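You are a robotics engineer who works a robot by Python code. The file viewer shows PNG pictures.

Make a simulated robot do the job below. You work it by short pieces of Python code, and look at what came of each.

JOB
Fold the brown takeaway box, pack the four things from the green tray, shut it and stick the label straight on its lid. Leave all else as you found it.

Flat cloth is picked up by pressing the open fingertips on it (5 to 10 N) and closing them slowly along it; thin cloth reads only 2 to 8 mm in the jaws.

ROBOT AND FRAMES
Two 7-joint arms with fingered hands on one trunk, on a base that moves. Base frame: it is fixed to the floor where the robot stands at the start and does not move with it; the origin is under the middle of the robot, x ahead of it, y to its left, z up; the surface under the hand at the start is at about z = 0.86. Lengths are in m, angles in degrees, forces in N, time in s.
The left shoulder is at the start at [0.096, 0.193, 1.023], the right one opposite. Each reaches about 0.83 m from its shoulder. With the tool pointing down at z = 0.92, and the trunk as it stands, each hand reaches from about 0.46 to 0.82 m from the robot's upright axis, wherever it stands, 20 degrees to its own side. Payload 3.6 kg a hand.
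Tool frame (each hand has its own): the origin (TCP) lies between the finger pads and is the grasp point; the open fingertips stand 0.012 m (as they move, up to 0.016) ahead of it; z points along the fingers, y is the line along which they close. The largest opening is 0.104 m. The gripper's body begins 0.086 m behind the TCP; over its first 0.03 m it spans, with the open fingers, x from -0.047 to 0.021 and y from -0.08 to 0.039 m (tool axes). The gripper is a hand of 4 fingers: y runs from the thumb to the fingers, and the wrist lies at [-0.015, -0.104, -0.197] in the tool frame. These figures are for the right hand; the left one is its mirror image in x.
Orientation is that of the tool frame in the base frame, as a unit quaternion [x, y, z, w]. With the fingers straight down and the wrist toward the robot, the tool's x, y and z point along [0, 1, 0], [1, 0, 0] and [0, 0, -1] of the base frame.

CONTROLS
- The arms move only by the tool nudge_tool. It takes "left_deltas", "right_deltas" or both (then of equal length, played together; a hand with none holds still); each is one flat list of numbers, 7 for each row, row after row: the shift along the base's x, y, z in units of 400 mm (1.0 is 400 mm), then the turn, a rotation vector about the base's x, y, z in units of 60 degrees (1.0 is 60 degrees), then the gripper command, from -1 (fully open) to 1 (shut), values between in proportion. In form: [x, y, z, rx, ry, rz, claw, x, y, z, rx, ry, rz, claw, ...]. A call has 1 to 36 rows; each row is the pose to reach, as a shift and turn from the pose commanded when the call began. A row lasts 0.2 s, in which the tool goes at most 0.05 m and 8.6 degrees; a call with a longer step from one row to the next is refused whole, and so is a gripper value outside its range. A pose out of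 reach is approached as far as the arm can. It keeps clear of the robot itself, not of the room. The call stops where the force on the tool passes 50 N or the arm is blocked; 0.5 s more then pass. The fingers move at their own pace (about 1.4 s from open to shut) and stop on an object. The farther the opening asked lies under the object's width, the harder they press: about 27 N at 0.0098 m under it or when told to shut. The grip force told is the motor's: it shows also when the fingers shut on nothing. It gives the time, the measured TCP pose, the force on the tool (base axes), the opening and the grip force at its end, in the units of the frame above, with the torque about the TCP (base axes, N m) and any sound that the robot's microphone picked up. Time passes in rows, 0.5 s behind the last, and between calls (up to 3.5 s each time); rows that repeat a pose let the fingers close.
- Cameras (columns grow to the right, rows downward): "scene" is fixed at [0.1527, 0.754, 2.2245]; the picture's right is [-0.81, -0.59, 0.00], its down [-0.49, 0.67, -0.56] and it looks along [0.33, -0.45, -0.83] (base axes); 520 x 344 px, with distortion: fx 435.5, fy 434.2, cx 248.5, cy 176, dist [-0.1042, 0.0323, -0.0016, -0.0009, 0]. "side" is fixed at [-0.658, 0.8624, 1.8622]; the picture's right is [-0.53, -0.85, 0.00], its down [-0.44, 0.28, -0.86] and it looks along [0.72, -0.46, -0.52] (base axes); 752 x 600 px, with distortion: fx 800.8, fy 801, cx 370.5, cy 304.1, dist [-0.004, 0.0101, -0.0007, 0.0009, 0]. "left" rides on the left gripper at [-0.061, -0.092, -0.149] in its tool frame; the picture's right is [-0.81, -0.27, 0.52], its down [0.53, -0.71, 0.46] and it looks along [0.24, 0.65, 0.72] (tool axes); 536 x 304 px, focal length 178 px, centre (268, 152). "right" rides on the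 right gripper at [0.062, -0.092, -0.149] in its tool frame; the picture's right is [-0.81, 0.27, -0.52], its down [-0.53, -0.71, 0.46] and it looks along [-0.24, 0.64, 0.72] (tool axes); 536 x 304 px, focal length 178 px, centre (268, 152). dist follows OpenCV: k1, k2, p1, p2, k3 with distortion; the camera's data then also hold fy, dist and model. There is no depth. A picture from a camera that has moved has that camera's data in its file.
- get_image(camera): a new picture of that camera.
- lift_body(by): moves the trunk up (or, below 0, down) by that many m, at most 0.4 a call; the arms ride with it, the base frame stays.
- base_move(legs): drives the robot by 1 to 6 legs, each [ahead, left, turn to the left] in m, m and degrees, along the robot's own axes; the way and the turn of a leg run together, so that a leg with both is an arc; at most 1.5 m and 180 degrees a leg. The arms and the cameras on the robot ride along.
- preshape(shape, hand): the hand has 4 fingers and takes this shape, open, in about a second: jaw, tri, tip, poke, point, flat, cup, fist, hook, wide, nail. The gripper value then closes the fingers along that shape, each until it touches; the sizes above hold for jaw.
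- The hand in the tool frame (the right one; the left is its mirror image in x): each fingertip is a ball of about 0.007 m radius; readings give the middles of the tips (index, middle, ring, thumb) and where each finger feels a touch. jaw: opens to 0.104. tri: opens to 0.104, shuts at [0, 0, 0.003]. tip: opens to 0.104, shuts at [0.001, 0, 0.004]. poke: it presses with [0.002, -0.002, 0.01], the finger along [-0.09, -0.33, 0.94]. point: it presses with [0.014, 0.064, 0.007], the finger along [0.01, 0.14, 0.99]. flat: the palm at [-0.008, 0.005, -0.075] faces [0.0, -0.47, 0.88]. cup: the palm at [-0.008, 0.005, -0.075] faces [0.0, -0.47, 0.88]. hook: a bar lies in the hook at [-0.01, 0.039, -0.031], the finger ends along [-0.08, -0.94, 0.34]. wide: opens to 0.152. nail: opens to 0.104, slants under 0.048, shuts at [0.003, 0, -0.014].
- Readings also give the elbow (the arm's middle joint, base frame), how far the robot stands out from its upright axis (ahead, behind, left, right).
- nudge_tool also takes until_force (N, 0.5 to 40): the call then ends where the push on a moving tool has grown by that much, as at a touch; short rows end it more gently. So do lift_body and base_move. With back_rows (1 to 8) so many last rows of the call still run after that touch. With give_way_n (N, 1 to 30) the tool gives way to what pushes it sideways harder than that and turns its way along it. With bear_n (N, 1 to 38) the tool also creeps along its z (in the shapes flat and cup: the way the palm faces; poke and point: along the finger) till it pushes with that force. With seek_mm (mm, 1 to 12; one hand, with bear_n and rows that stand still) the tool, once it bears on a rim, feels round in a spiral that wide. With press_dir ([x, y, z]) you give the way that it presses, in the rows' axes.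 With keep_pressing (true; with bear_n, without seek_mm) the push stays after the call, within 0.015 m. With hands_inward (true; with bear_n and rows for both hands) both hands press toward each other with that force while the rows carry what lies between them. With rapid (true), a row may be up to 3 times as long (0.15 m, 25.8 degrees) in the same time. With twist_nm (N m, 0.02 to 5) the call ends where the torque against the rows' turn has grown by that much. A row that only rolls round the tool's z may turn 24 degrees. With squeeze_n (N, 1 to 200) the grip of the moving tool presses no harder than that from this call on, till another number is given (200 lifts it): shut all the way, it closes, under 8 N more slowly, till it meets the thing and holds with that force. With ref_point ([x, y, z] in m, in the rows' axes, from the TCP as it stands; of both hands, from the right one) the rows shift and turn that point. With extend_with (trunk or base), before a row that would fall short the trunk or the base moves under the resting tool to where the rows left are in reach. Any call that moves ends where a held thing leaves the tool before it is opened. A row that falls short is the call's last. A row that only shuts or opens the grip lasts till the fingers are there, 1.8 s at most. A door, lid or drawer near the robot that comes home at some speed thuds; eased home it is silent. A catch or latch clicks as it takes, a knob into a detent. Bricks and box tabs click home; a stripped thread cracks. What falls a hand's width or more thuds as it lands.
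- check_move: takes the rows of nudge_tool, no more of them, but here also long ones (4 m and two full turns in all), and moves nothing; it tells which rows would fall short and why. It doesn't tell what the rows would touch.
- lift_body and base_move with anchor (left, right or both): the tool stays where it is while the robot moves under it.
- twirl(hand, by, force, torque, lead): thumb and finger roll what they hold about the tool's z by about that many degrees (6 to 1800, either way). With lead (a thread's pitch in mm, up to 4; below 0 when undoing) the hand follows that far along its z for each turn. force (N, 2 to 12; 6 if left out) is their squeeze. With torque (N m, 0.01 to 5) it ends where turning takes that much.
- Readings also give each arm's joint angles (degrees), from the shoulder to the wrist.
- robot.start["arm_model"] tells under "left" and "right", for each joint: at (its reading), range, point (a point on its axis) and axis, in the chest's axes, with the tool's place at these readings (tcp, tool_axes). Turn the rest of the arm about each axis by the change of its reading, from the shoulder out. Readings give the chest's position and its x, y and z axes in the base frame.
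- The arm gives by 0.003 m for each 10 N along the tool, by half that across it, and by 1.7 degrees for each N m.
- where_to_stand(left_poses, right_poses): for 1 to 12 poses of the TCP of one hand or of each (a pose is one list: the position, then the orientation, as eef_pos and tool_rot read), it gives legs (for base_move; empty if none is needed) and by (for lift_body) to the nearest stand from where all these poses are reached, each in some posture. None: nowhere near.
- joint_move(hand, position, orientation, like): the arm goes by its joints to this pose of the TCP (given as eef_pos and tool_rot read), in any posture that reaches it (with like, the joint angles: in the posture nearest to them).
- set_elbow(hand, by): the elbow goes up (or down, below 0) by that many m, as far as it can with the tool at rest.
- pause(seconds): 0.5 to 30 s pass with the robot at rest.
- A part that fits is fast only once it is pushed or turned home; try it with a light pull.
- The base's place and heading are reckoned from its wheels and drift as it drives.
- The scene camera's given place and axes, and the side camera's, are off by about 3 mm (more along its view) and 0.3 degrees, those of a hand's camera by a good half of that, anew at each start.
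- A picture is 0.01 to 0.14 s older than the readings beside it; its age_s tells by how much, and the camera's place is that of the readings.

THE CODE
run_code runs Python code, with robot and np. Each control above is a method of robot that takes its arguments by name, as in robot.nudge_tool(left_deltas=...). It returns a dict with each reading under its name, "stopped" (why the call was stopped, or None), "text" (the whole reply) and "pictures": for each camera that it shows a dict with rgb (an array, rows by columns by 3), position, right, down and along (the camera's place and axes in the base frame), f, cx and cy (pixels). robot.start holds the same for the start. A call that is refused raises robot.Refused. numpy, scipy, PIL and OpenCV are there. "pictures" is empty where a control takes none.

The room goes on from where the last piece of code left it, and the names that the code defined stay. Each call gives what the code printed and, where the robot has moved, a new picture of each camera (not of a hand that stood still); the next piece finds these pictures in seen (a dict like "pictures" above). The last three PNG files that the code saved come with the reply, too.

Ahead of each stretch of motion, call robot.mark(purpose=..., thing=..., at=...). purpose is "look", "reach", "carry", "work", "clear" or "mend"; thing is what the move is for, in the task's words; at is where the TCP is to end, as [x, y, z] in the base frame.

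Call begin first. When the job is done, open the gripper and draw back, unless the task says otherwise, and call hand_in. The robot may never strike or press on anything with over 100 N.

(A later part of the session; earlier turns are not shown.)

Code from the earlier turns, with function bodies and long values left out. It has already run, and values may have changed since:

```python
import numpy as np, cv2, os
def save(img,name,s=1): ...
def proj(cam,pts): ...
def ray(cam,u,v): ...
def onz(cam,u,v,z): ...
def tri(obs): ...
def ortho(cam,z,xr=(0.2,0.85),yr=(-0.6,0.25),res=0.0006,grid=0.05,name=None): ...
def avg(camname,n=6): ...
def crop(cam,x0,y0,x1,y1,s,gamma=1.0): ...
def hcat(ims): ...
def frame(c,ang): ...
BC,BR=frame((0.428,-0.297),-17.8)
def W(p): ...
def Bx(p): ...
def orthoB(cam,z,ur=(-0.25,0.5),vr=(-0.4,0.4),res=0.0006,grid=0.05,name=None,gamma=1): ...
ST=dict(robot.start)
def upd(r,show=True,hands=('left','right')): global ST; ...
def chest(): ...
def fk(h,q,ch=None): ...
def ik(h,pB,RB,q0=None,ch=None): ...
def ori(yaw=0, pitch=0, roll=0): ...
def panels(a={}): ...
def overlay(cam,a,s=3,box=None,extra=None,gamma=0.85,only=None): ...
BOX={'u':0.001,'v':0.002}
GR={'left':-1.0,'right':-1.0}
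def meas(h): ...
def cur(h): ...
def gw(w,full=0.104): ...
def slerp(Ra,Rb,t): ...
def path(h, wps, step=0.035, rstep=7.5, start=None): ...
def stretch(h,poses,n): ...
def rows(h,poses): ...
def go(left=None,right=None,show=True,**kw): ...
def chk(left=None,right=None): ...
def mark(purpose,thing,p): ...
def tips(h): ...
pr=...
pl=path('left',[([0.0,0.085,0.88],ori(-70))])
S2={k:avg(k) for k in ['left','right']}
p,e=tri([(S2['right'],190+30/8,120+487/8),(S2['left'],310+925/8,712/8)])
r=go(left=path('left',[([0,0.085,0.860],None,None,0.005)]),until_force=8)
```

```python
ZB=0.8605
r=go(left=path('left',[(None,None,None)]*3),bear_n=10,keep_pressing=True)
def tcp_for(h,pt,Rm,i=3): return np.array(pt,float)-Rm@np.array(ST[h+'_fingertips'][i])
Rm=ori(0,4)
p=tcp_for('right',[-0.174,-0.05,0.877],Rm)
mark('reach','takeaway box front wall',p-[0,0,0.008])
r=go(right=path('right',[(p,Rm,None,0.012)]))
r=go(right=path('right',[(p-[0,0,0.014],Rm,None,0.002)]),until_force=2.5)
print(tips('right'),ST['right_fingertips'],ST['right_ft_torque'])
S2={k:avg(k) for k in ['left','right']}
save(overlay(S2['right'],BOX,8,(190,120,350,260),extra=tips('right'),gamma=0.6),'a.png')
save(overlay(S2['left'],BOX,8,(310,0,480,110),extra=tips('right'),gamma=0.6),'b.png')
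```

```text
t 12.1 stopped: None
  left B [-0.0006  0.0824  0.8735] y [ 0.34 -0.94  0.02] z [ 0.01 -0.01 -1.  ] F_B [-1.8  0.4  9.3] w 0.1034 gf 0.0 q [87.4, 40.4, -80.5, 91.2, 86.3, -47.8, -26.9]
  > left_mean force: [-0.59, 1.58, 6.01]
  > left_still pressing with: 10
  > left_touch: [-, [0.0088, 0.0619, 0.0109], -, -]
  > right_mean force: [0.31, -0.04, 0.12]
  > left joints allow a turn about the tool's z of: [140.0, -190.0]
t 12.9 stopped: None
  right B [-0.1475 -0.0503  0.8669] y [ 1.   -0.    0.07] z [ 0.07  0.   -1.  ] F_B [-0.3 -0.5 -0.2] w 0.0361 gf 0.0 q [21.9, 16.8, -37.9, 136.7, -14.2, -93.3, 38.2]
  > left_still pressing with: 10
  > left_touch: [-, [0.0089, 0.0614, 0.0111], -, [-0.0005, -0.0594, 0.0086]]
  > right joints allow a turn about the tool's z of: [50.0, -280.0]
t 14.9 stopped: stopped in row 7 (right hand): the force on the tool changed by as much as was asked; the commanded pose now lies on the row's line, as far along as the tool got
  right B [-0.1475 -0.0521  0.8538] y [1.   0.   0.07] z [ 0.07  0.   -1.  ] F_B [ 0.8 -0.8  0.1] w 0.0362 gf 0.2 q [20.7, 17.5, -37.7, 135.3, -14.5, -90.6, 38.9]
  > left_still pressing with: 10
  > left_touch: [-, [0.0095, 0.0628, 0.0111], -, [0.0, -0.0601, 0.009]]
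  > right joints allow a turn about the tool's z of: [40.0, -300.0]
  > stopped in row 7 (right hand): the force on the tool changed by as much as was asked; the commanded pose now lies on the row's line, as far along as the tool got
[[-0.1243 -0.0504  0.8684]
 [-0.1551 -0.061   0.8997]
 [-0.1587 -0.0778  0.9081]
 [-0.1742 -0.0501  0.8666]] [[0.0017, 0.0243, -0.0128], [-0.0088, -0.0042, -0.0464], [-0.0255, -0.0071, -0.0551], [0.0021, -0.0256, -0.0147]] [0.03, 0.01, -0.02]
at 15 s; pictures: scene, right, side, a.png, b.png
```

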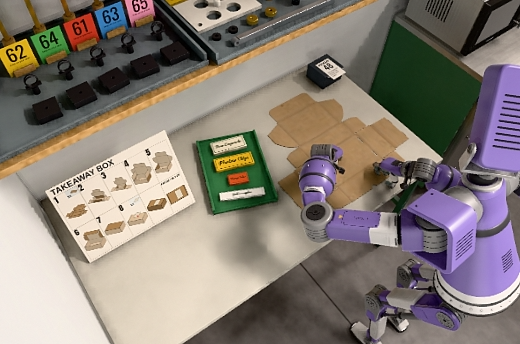

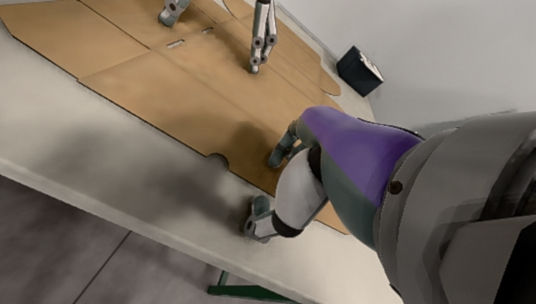

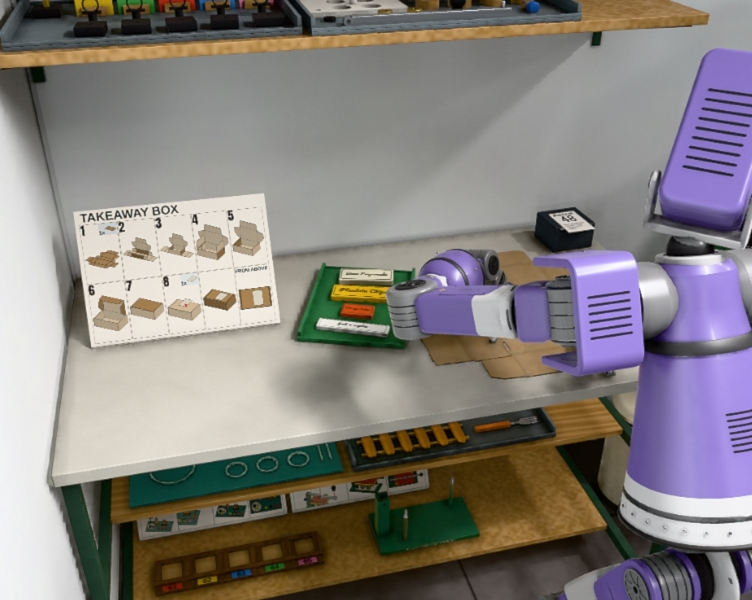

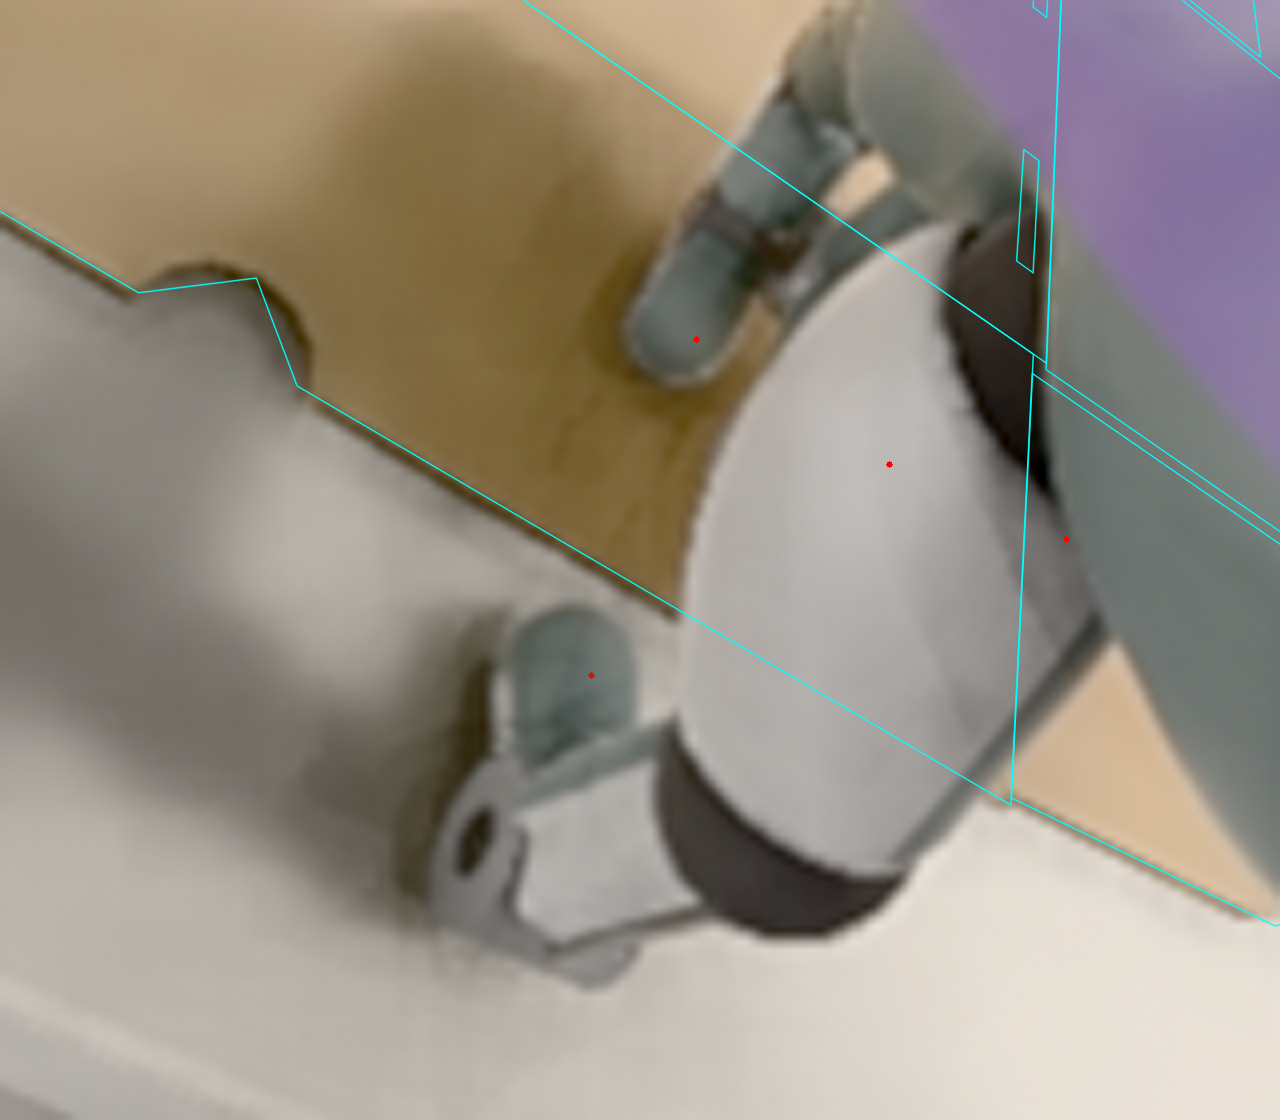

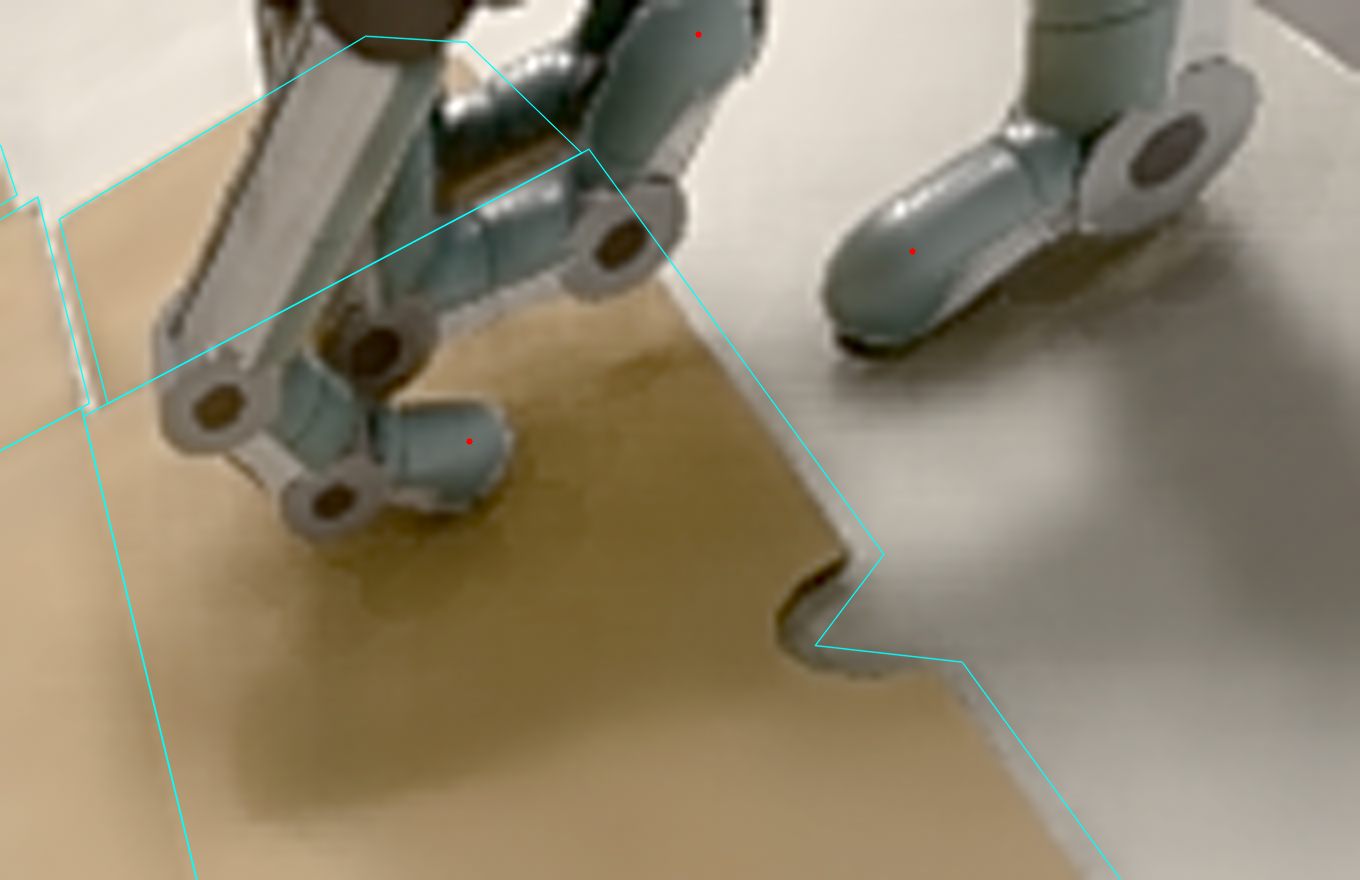

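```python
p,Rm=meas('right')
mark('work','takeaway box front wall',p+[0.013,0,0])
r=go(right=path('right',[(p,None,None)]*2+[(p+[0.013,0,0],None,None,0.0022)]),bear_n=3)
print(tips('right'),ST['right_fingertips'],ST['right_ft_torque'])
S2={k:avg(k) for k in ['left','right']}
save(hcat([overlay(S2['right'],None,8,(220,150,300,250),extra=tips('right'),gamma=0.6),overlay(S2['left'],None,8,(380,0,480,100),extra=tips('right'),gamma=0.6)]),'a.png')
```

```text
t 17.0 stopped: None
  right B [-0.1354 -0.0515  0.8556] y [ 1.   -0.    0.07] z [ 0.07 -0.   -1.  ] F_B [-1.4 -1.   2.4] w 0.0361 gf 0.1 q [22.8, 16.6, -37.0, 133.2, -13.2, -90.8, 38.0]
  > left_still pressing with: 10
  > left_touch: [-, [0.0079, 0.0614, 0.0102], -, [-0.0007, -0.0596, 0.0083]]
  > right_touch: [[0.0053, 0.0211, -0.0071], -, -, [-0.0012, -0.026, -0.0069]]
  > right joints allow a turn about the tool's z of: [60.0, -280.0]
[[-0.1121 -0.0498  0.8701]
 [-0.1429 -0.0602  0.9016]
 [-0.1465 -0.0769  0.9101]
 [-0.1634 -0.0487  0.869 ]] [[0.0017, 0.0243, -0.0128], [-0.0088, -0.0042, -0.0464], [-0.0255, -0.0071, -0.0551], [0.0027, -0.0269, -0.0153]] [-0.01, -0.03, 0.01]
at 17 s; pictures: scene, right, left, side, a.png
```

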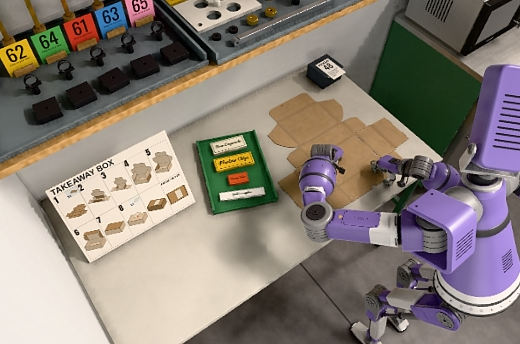

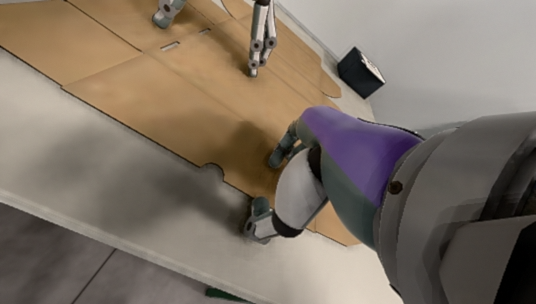

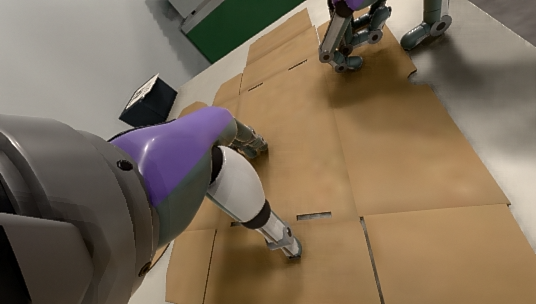

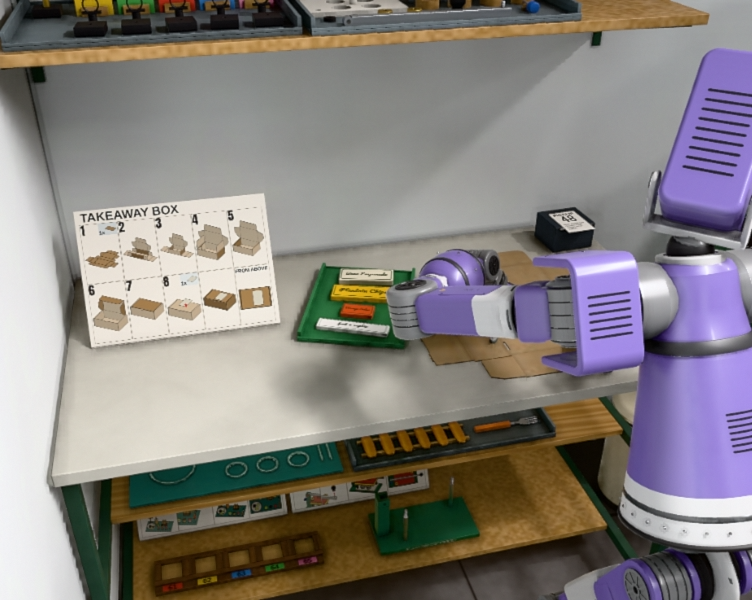

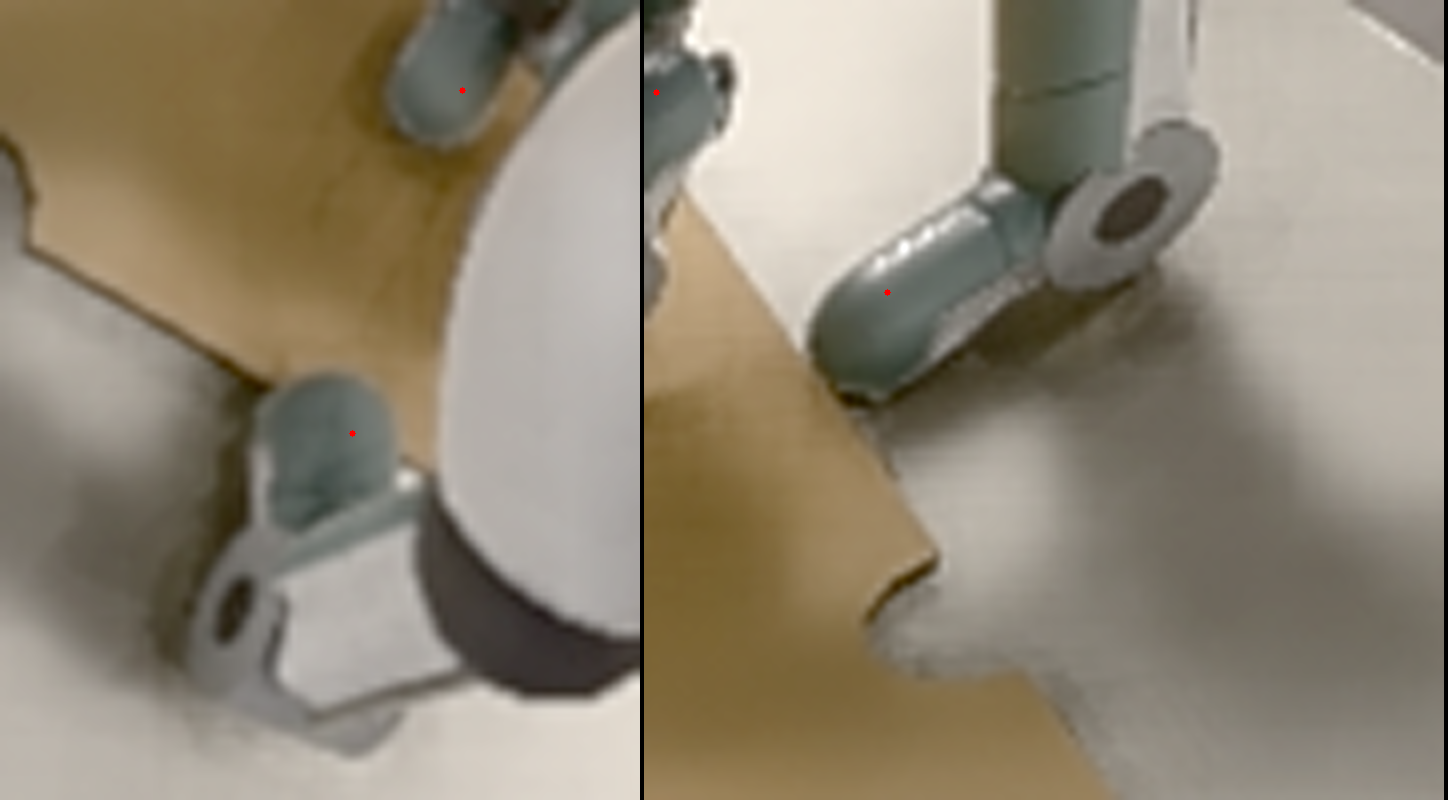

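```python
p,Rm=meas('right')
r=go(right=path('right',[(p+[0.005,0,0],None,None,0.0013)]),bear_n=3)
print(tips('right'),ST['right_fingertips'],ST['right_ft_torque'])
S2={k:avg(k) for k in ['left','right']}
save(hcat([overlay(S2['right'],None,8,(220,150,300,250),extra=tips('right'),gamma=0.6),overlay(S2['left'],None,8,(380,0,480,100),extra=tips('right'),gamma=0.6)]),'a.png')
```

```text
t 18.3 stopped: None
  right B [-0.1311 -0.0515  0.8554] y [ 1.   -0.    0.07] z [ 0.07 -0.   -1.  ] F_B [-4.8 -1.2  2.1] w 0.0368 gf 0.1 q [23.4, 16.4, -36.6, 132.7, -12.8, -90.7, 37.8]
  > left_still pressing with: 10
  > left_touch: [-, [0.0072, 0.0648, 0.0103], -, [0.0004, -0.0597, 0.0087]]
  > right_touch: [[0.0054, 0.0227, -0.0066], -, -, [-0.0026, -0.0227, -0.0076]]
  > right joints allow a turn about the tool's z of: [60.0, -270.0]
[[-0.1068 -0.051   0.8704]
 [-0.1386 -0.0603  0.9014]
 [-0.1422 -0.077   0.9099]
 [-0.159  -0.0488  0.8687]] [[0.0006, 0.0253, -0.0132], [-0.0088, -0.0042, -0.0464], [-0.0255, -0.0071, -0.0551], [0.0027, -0.0269, -0.0153]] [-0.02, -0.1, -0.01]
at 18 s; pictures: scene, right, left, side, a.png
```

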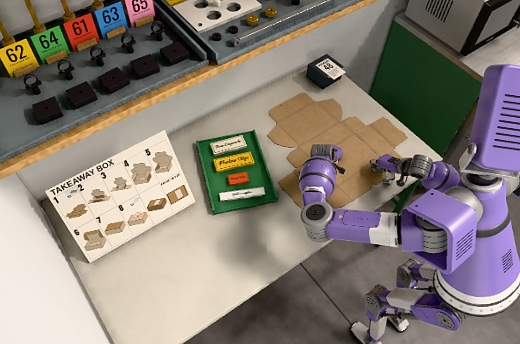

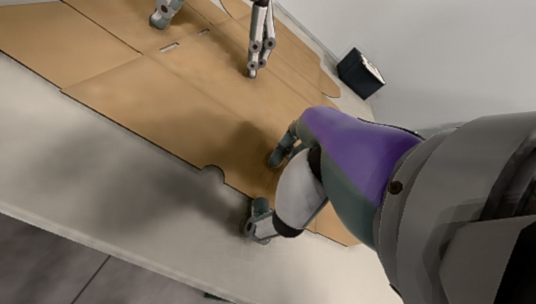

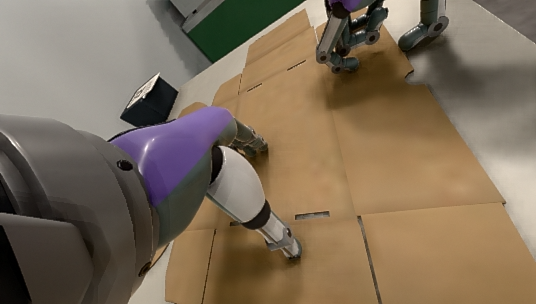

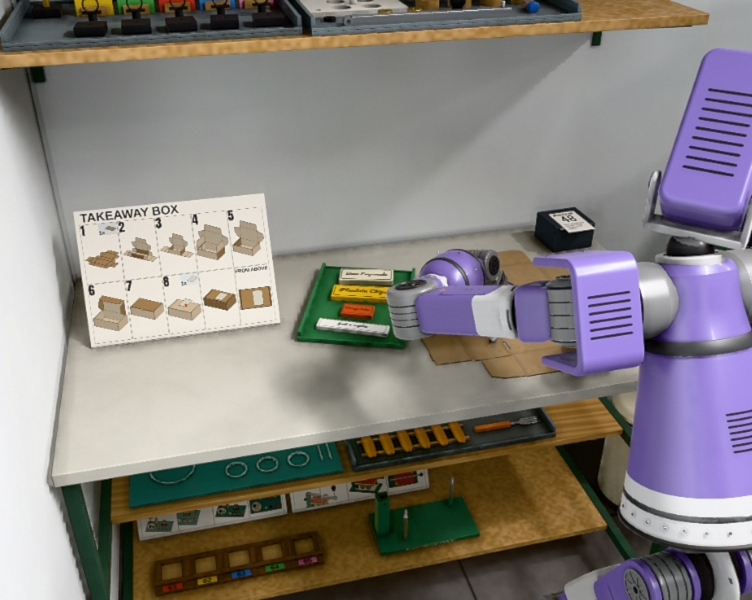

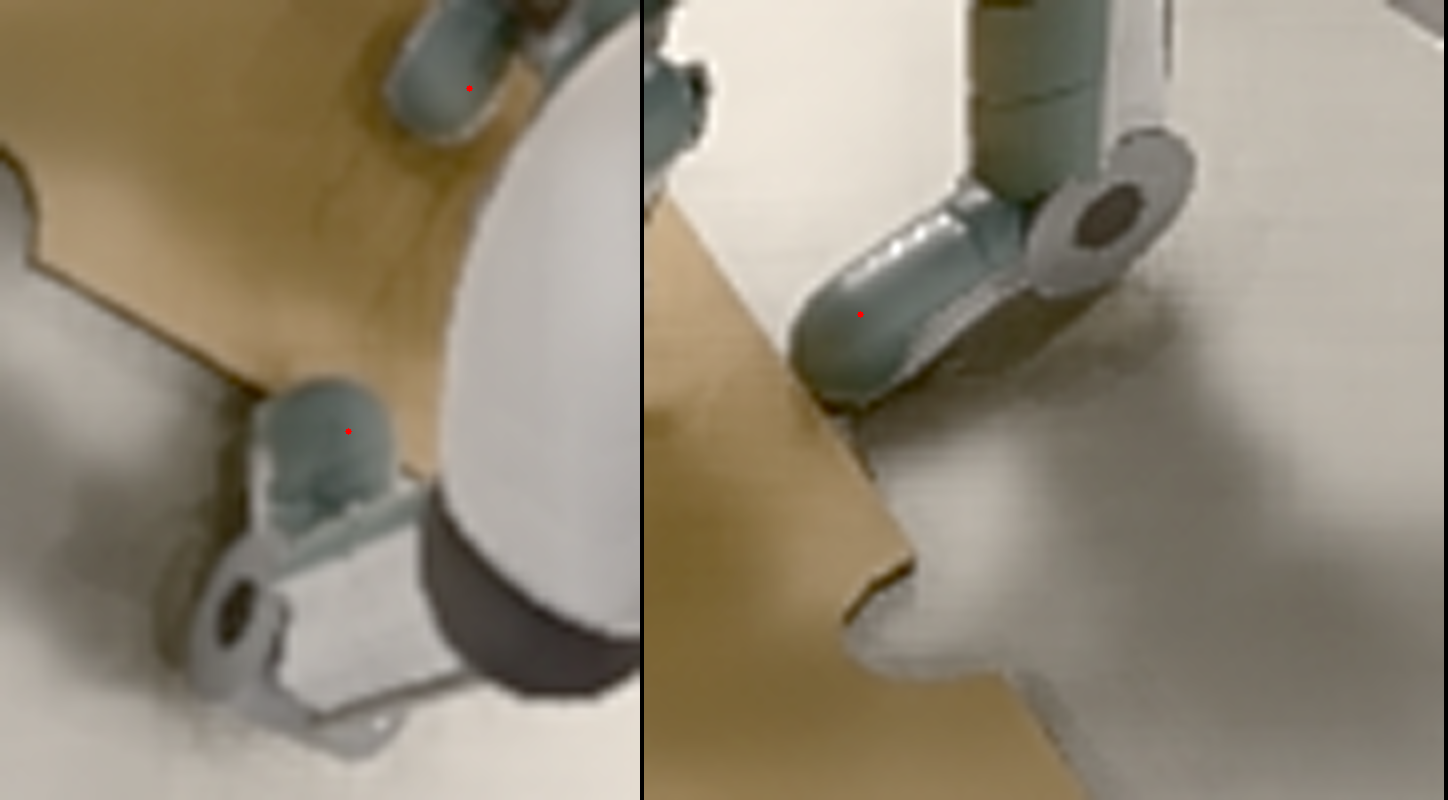

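```python
p,Rm=meas('right');p=p+[0.0006,0,0]
pF0=p.copy();RF0=Rm.copy()
def arcF(th,r=0.081):
    t=np.radians(th);return pF0+np.array([0.081-r*np.cos(t),0,r*np.sin(t)])
mark('work','takeaway box front wall',arcF(35))
r=go(right=[(arcF(th,0.0806),Rm,GR['right']) for th in (2,5,9,14,19,24,30,35)])
print(tips('right'),ST['right_fingertips'],ST['right_ft_torque'])
```

```text
t 20.4 stopped: None
  right B [-0.1145 -0.0515  0.9008] y [ 1.   -0.    0.07] z [ 0.07 -0.   -1.  ] F_B [0.5 0.7 0.1] w 0.0372 gf 0.0 q [30.3, 13.0, -34.3, 135.1, -9.6, -100.1, 33.7]
  > left_still pressing with: 10
  > left_touch: [-, [0.0078, 0.063, 0.011], -, [0.0002, -0.059, 0.0086]]
  > right joints allow a turn about the tool's z of: [50.0, -260.0]
[[-0.0893 -0.0497  0.9168]
 [-0.1219 -0.0602  0.9468]
 [-0.1255 -0.0768  0.9553]
 [-0.1417 -0.05    0.9132]] [[0.0018, 0.0262, -0.0142], [-0.0088, -0.0042, -0.0464], [-0.0255, -0.0071, -0.0551], [0.0014, -0.0263, -0.0143]] [-0.01, 0.0, -0.03]
at 20 s; pictures: scene, right, left, side
```

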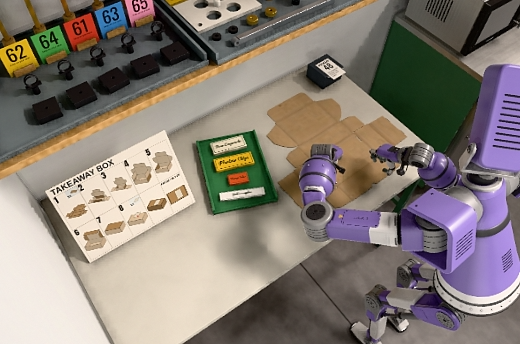

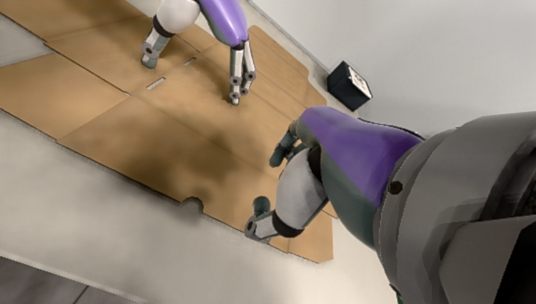

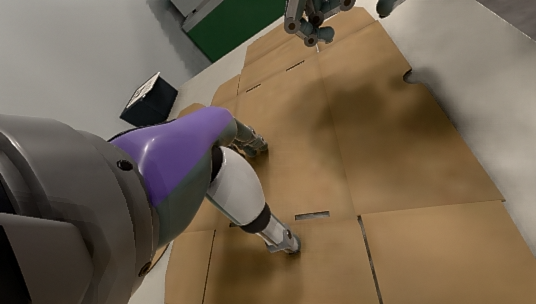

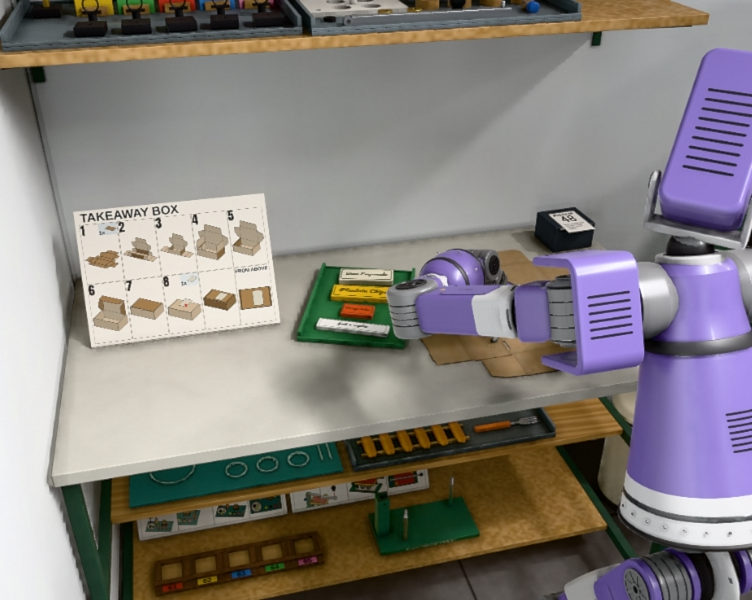

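```python
S2={k:avg(k) for k in ['left','right','side','scene']}
save(overlay(S2['right'],BOX,4,(0,0,350,280)),'a.png')
save(overlay(S2['left'],BOX,4,(200,0,536,304)),'b.png')
save(hcat([crop(S2['side'],400,320,600,400,7),]),'c.png')
```

```text
at 23 s; pictures: a.png, b.png, c.png
```

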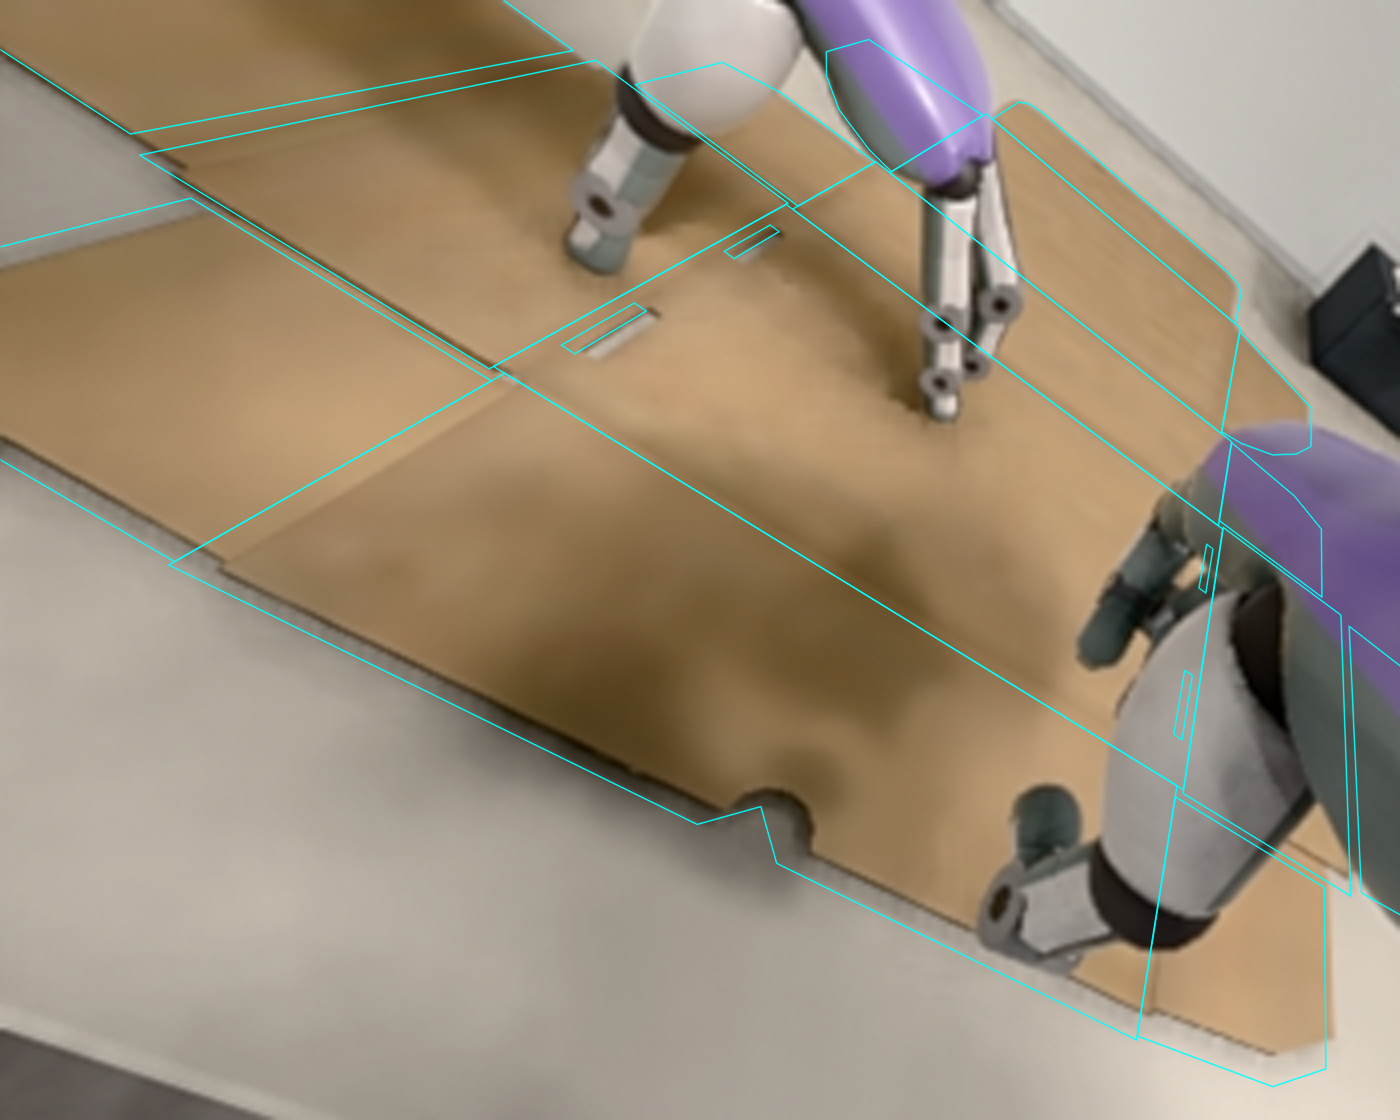

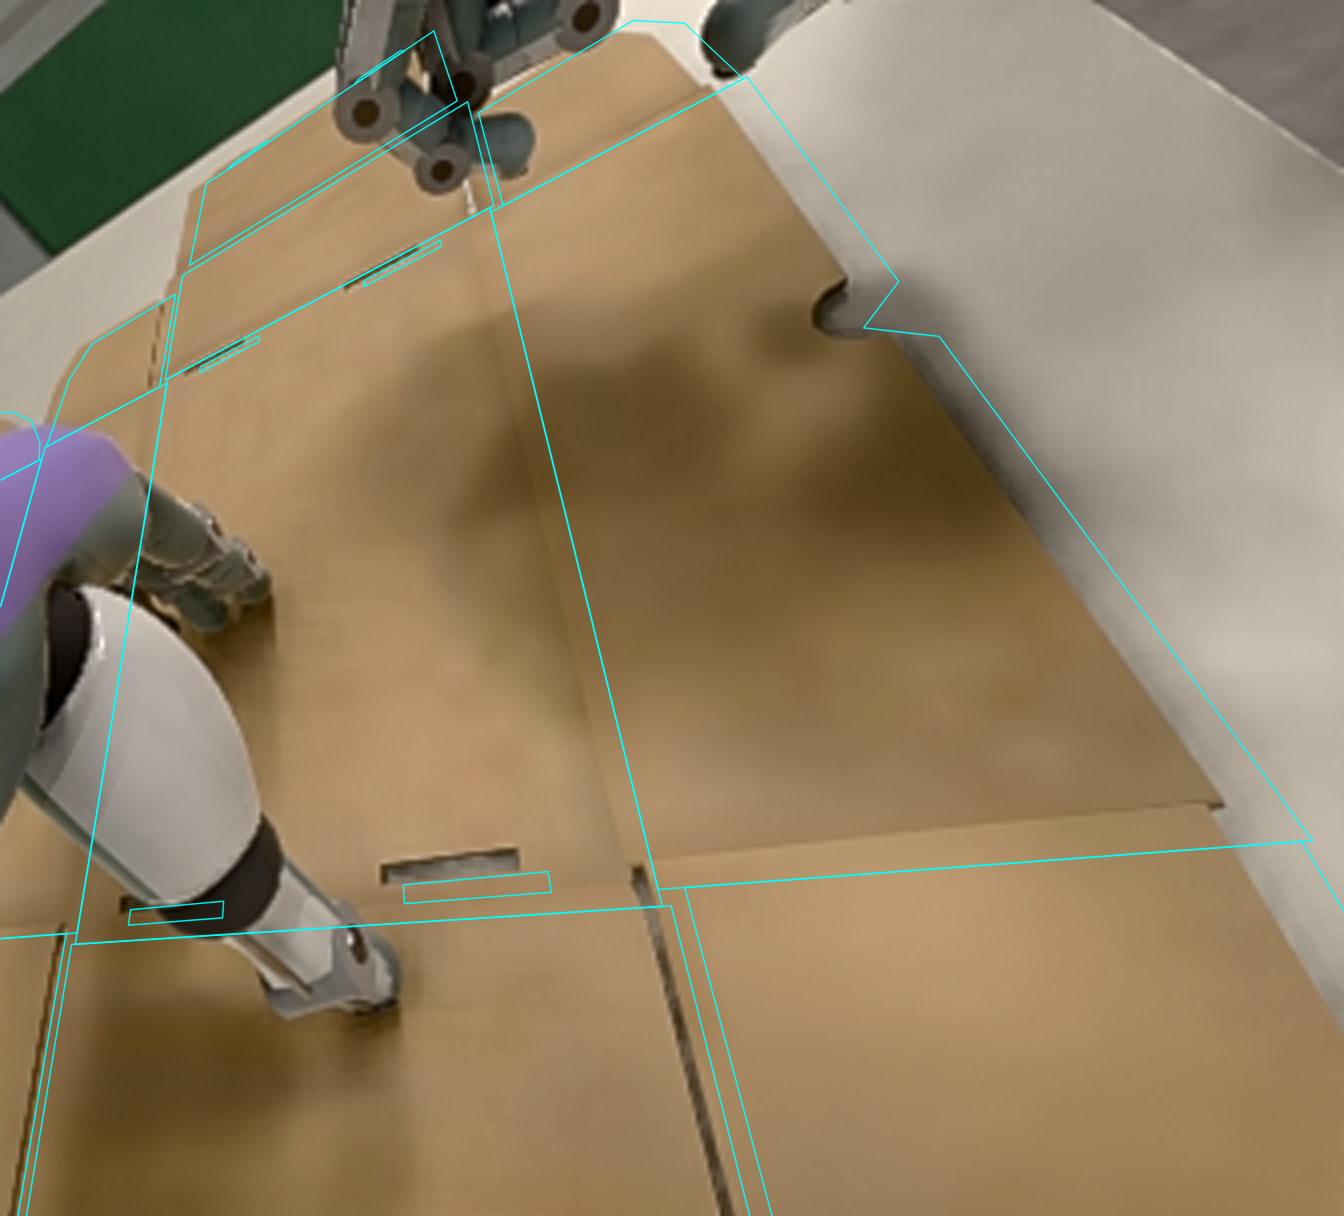

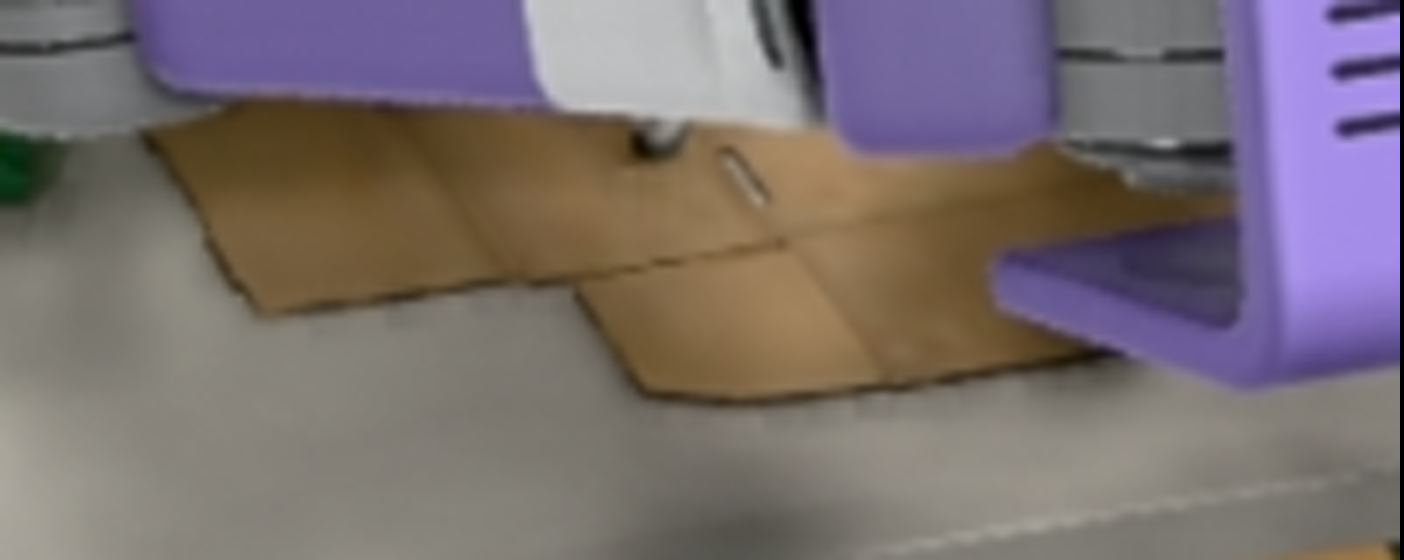

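```python
r=robot.get_image(camera='left');print(r.keys());print(r['text'])
print(ST['text'])
print(meas('left'),tips('left'))
```

```text
dict_keys(['stopped', 'text', 'taken', 'pictures'])
taken
time_s: 20.4
left_eef_pos: [0.4546, -0.2197, 0.8732]
left_tool_rot: [1.0, 0.02, 0.003, 0.01]
left_wrist_force: [0.9, -2.3, 9.7]
left_still pressing with: 10
left_ft_torque: [-0.38, -0.07, 0.09]
left_grip_width: 0.0962
left_gripper_force: 0.1
left_shape: jaw
left_fingertips: [[-0.0057, 0.0581, 0.0033], [0.0113, 0.0599, 0.0034], [0.0281, 0.0606, 0.0], [0.0002, -0.0566, 0.0017]]
left_touch: [-, [0.0078, 0.063, 0.011], -, [0.0002, -0.059, 0.0086]]
left_joint angles: [87.3, 40.3, -80.4, 91.1, 86.0, -47.5, -26.6]
left_elbow: [0.3329, 0.1433, 1.1141]
right_eef_pos: [0.3033, -0.311, 0.9008]
right_tool_rot: [0.808, 0.588, 0.02, 0.029]
right_wrist_force: [0.7, 0.5, 0.1]
right_ft_torque: [-0.01, 0.0, -0.03]
right_grip_width: 0.0372
right_gripper_force: 0.0
right_shape: nail
right_fingertips: [[0.0018, 0.0262, -0.0142], [-0.0088, -0.0042, -0.0464], [-0.0255, -0.0071, -0.0551], [0.0014, -0.0263, -0.0143]]
right_joint angles: [30.3, 13.0, -34.3, 135.1, -9.6, -100.1, 33.7]
right_elbow: [-0.0192, -0.3962, 0.9149]
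right joints allow a turn about the tool's z of: [50.0, -260.0]
trunk travel left (down, up): [-0.45, 0.086]
robot x, y, heading: [-0.0589, -0.1234, -17.9]
stands out: [0.575, 0.26, 0.443, 0.318]
chest position: [-0.0218, -0.1372, 1.2278]
chest axes: [[0.8757, -0.2794, -0.3937], [0.3041, 0.9527, 0.0002], [0.375, -0.1199, 0.9192]]
(array([0.0017, 0.0817, 0.8732]), array([[ 0.9391,  0.3434,  0.0122],
       [ 0.3436, -0.939 , -0.017 ],
       [ 0.0056,  0.0201, -0.9998]])) [[ 0.0163  0.0252  0.871 ]
 [ 0.0329  0.0293  0.8711]
 [ 0.0489  0.0345  0.8746]
 [-0.0175  0.1349  0.8704]]
at 23 s; pictures: none, as the robot has not moved
```

```python
TH=np.array([0.001,-0.026,-0.015])
def t_(h,pt,Rm,off): return np.array(pt,float)-Rm@np.array(off)
def tryik(h,pt,Rm,off=(0,0,0),q0=None,ch=None,name=''):
    q,e=ik(h,t_(h,pt,Rm,off),Rm,q0,ch);_,_,pts=fk(h,q,ch)
    print(name,q.round(0),'err',round(e,1),'elbow',Bx(pts[3]).round(2),'wrist',Bx(pts[5]).round(2));return q
for du,dv in ((0,0),(-0.05,-0.12)):
    cp,cR=chest();ch=(cp+BR@np.array([du,dv,0]),cR)
    print('base shift',du,dv)
    tryik('right',[-0.24,-0.24,0.848],ori(35,28),TH,ch=ch,name='a')
    tryik('right',[-0.24,-0.22,0.848],ori(0,28),TH,ch=ch,name='a0')
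    tryik('right',[-0.15,-0.24,0.925],ori(35,28),TH,ch=ch,name='b')
    tryik('right',[0.02,-0.345,0.848],ori(70,28),TH,ch=ch,name='c')
    tryik('right',[0.13,-0.345,0.848],ori(70,28),TH,ch=ch,name='wing')
    tryik('right',[-0.095,-0.43,0.848],ori(80,28),TH,ch=ch,name='d')
    tryik('right',[-0.095,-0.28,0.9],ori(90,0),ch=ch,name='e')
    tryik('right',[-0.095,-0.28,1.03],ori(90,0),ch=ch,name='e2')
    tryik('left',[-0.095,-0.086,0.873],ori(-70,0),ch=ch,name='hold')
```

```text
base shift 0 0
a [-39.  61.  12. 129.  -5.   4.  45.] err 0.0 elbow [-0.58 -0.45  1.13] wrist [-0.36 -0.34  0.97]
a0 [-30.  23.   4. 140. -18. -24.  38.] err 0.0 elbow [-0.67 -0.3   1.03] wrist [-0.39 -0.24  0.97]
b [  4.  19.  28. 131.  71. -67. -41.] err 0.0 elbow [-0.53 -0.29  0.94] wrist [-0.27 -0.34  1.05]
c [  69.   31.   10.   27.   76.  -96. -105.] err 0.0 elbow [-0.25 -0.34  1.05] wrist [-0.02 -0.5   0.97]
wing [  83.   29.  -11.   11.   88.  -78. -110.] err 53.2 elbow [-0.21 -0.32  1.1 ] wrist [ 0.03 -0.46  1.  ]
d [  57.   47.   -4.   32.  100. -108. -114.] err 0.0 elbow [-0.32 -0.4   1.06] wrist [-0.11 -0.59  0.97]
e [ 44.  53. -14.  95.  92. -93. -72.] err 0.0 elbow [-0.36 -0.42  1.05] wrist [-0.08 -0.38  1.1 ]
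e2 [ 62.  62. -20. 100. 106. -98. -60.] err 0.0 elbow [-0.34 -0.45  1.12] wrist [-0.08 -0.38  1.23]
hold [ 81.  21. -80. 103.  55. -57.  10.] err 0.0 elbow [-0.2   0.29  1.07] wrist [-0.12  0.02  1.07]
base shift -0.05 -0.12
a [  1.  55. -26. 133.  -4. -22.  39.] err 0.0 elbow [-0.56 -0.54  1.03] wrist [-0.36 -0.34  0.97]
a0 [  2.  33. -38. 136. -44. -59.  62.] err 0.0 elbow [-0.59 -0.45  0.96] wrist [-0.39 -0.24  0.97]
b [ 24.  53. -25. 132.  28. -36.  21.] err 0.0 elbow [-0.48 -0.54  1.02] wrist [-0.27 -0.34  1.05]
c [ 66.  18.   8.  40.  73. -87. -94.] err 0.0 elbow [-0.29 -0.4   1.02] wrist [-0.02 -0.5   0.97]
wing [  85.   17.  -12.   11.   86.  -68. -105.] err 51.9 elbow [-0.23 -0.38  1.1 ] wrist [ 0.03 -0.47  0.99]
d [ 48.  35.   1.  58.  96. -97. -95.] err 0.0 elbow [-0.37 -0.48  1.  ] wrist [-0.11 -0.59  0.97]
e [ 58.  38. -27.  94.  82. -91. -60.] err 0.0 elbow [-0.34 -0.48  1.03] wrist [-0.08 -0.38  1.1 ]
e2 [ 75.  44. -32.  98.  95. -96. -47.] err 0.0 elbow [-0.31 -0.5   1.1 ] wrist [-0.08 -0.38  1.23]
hold [ 84.  38. -80. 101.  73. -50. -11.] err 0.0 elbow [-0.28  0.26  1.1 ] wrist [-0.12  0.02  1.07]
at 23 s; pictures: none, as the robot has not moved
```

```python
Rm=ori(35,28);pt=t_('right',[-0.275,-0.262,0.850],Rm,TH)
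pr=path('right',[([-0.14,-0.17,0.915],ori(15,12),None),([-0.21,-0.235,0.885],ori(30,24),None),(pt,Rm,None,0.02)])
r=chk(right=pr)
if 'every row' in r['text']:
    mark('reach','takeaway box front wall',pt)
    r=go(right=pr);print(tips('right'));print(meas('left'),ST['left_fingertips'],ST['left_wrist_force'])
```

```text
right hand would fall short: row 3, 4, 5, 6, 7, 8, 9, 10 (row 3: joint 4 at its end (1 is at the shoulder); short by 0.018 m and 2.0 degrees; another posture of the arm reaches the last pose; with extend_with the robot looks for a place from which the rows are in reach)
right fingertips at the last pose, as now bent (base frame): [[0.132, -0.448, 0.872], [0.096, -0.471, 0.888], [0.094, -0.488, 0.893], [0.088, -0.463, 0.849]]
at 23 s; pictures: scene, side
```

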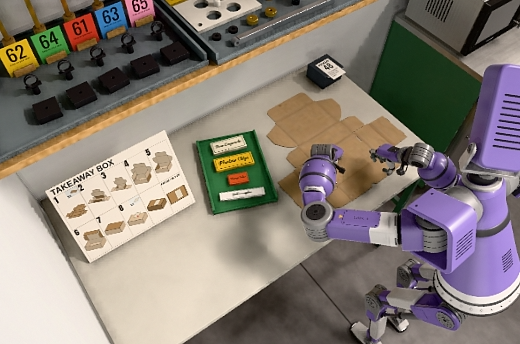

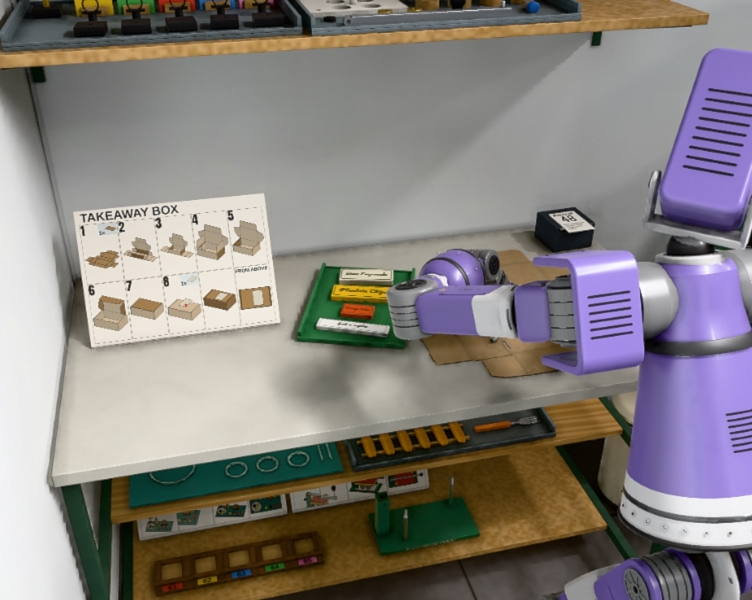

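```python
def wrist_d(h,poses):
    _,_,pts=fk(h,ST[h+'_joint angles']);sh=Bx(pts[1]);s=1 if h=='left' else -1
    return np.array([np.linalg.norm(p+Rm@np.array([s*0.015,-0.104,-0.197])-sh) for p,Rm,g in poses]).round(3)
Rm=ori(42,28);pt=t_('right',[-0.272,-0.262,0.850],Rm,TH)
pr=path('right',[([-0.10,-0.14,0.895],ori(18,8),None),([-0.14,-0.23,0.89],ori(42,16),None),([-0.22,-0.255,0.872],ori(45,24),None),(pt,Rm,None,0.02)])
print(wrist_d('right',pr),wrist_d('right',[(*meas('right'),0)]))
r=chk(right=pr)
if 'every row' in r['text']:
    mark('reach','takeaway box front wall',pt)
    r=go(right=pr);print(tips('right'));print(meas('left'),ST['left_fingertips'],ST['left_wrist_force'])
```

```text
[0.274 0.273 0.28  0.28  0.288 0.301 0.319 0.316 0.318 0.323 0.324 0.327] [0.284]
every row is in reach
right fingertips at the last pose, as now bent (base frame): [[0.133, -0.443, 0.872], [0.099, -0.471, 0.888], [0.1, -0.488, 0.893], [0.091, -0.464, 0.849]]
t 25.8 stopped: None
  right B [-0.2474 -0.2432  0.8489] y [0.66 0.59 0.47] z [ 0.35  0.31 -0.88] F_B [-0.4 -0.4  0.2] w 0.0372 gf 0.1 q [-32.9, 34.9, 26.6, 125.0, 108.8, -39.7, -80.1]
  > left_still pressing with: 10
  > left_touch: [-, [0.0072, 0.0622, 0.0107], -, -]
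  > right joints allow a turn about the tool's z of: [20.0, -190.0]
[[-0.2364 -0.2308  0.8737]
 [-0.2604 -0.2668  0.8879]
 [-0.2542 -0.2836  0.8942]
 [-0.2706 -0.2622  0.8492]]
(array([0.0011, 0.0819, 0.8732]), array([[ 0.9391,  0.3433,  0.0166],
       [ 0.3436, -0.939 , -0.0176],
       [ 0.0096,  0.0222, -0.9997]])) [[-0.0057, 0.0581, 0.0033], [0.0114, 0.0597, 0.0043], [0.0281, 0.0606, 0.0], [0.0001, -0.06, 0.0005]] [-0.1, 0.1, 11.1]
at 26 s; pictures: scene, right, side
```

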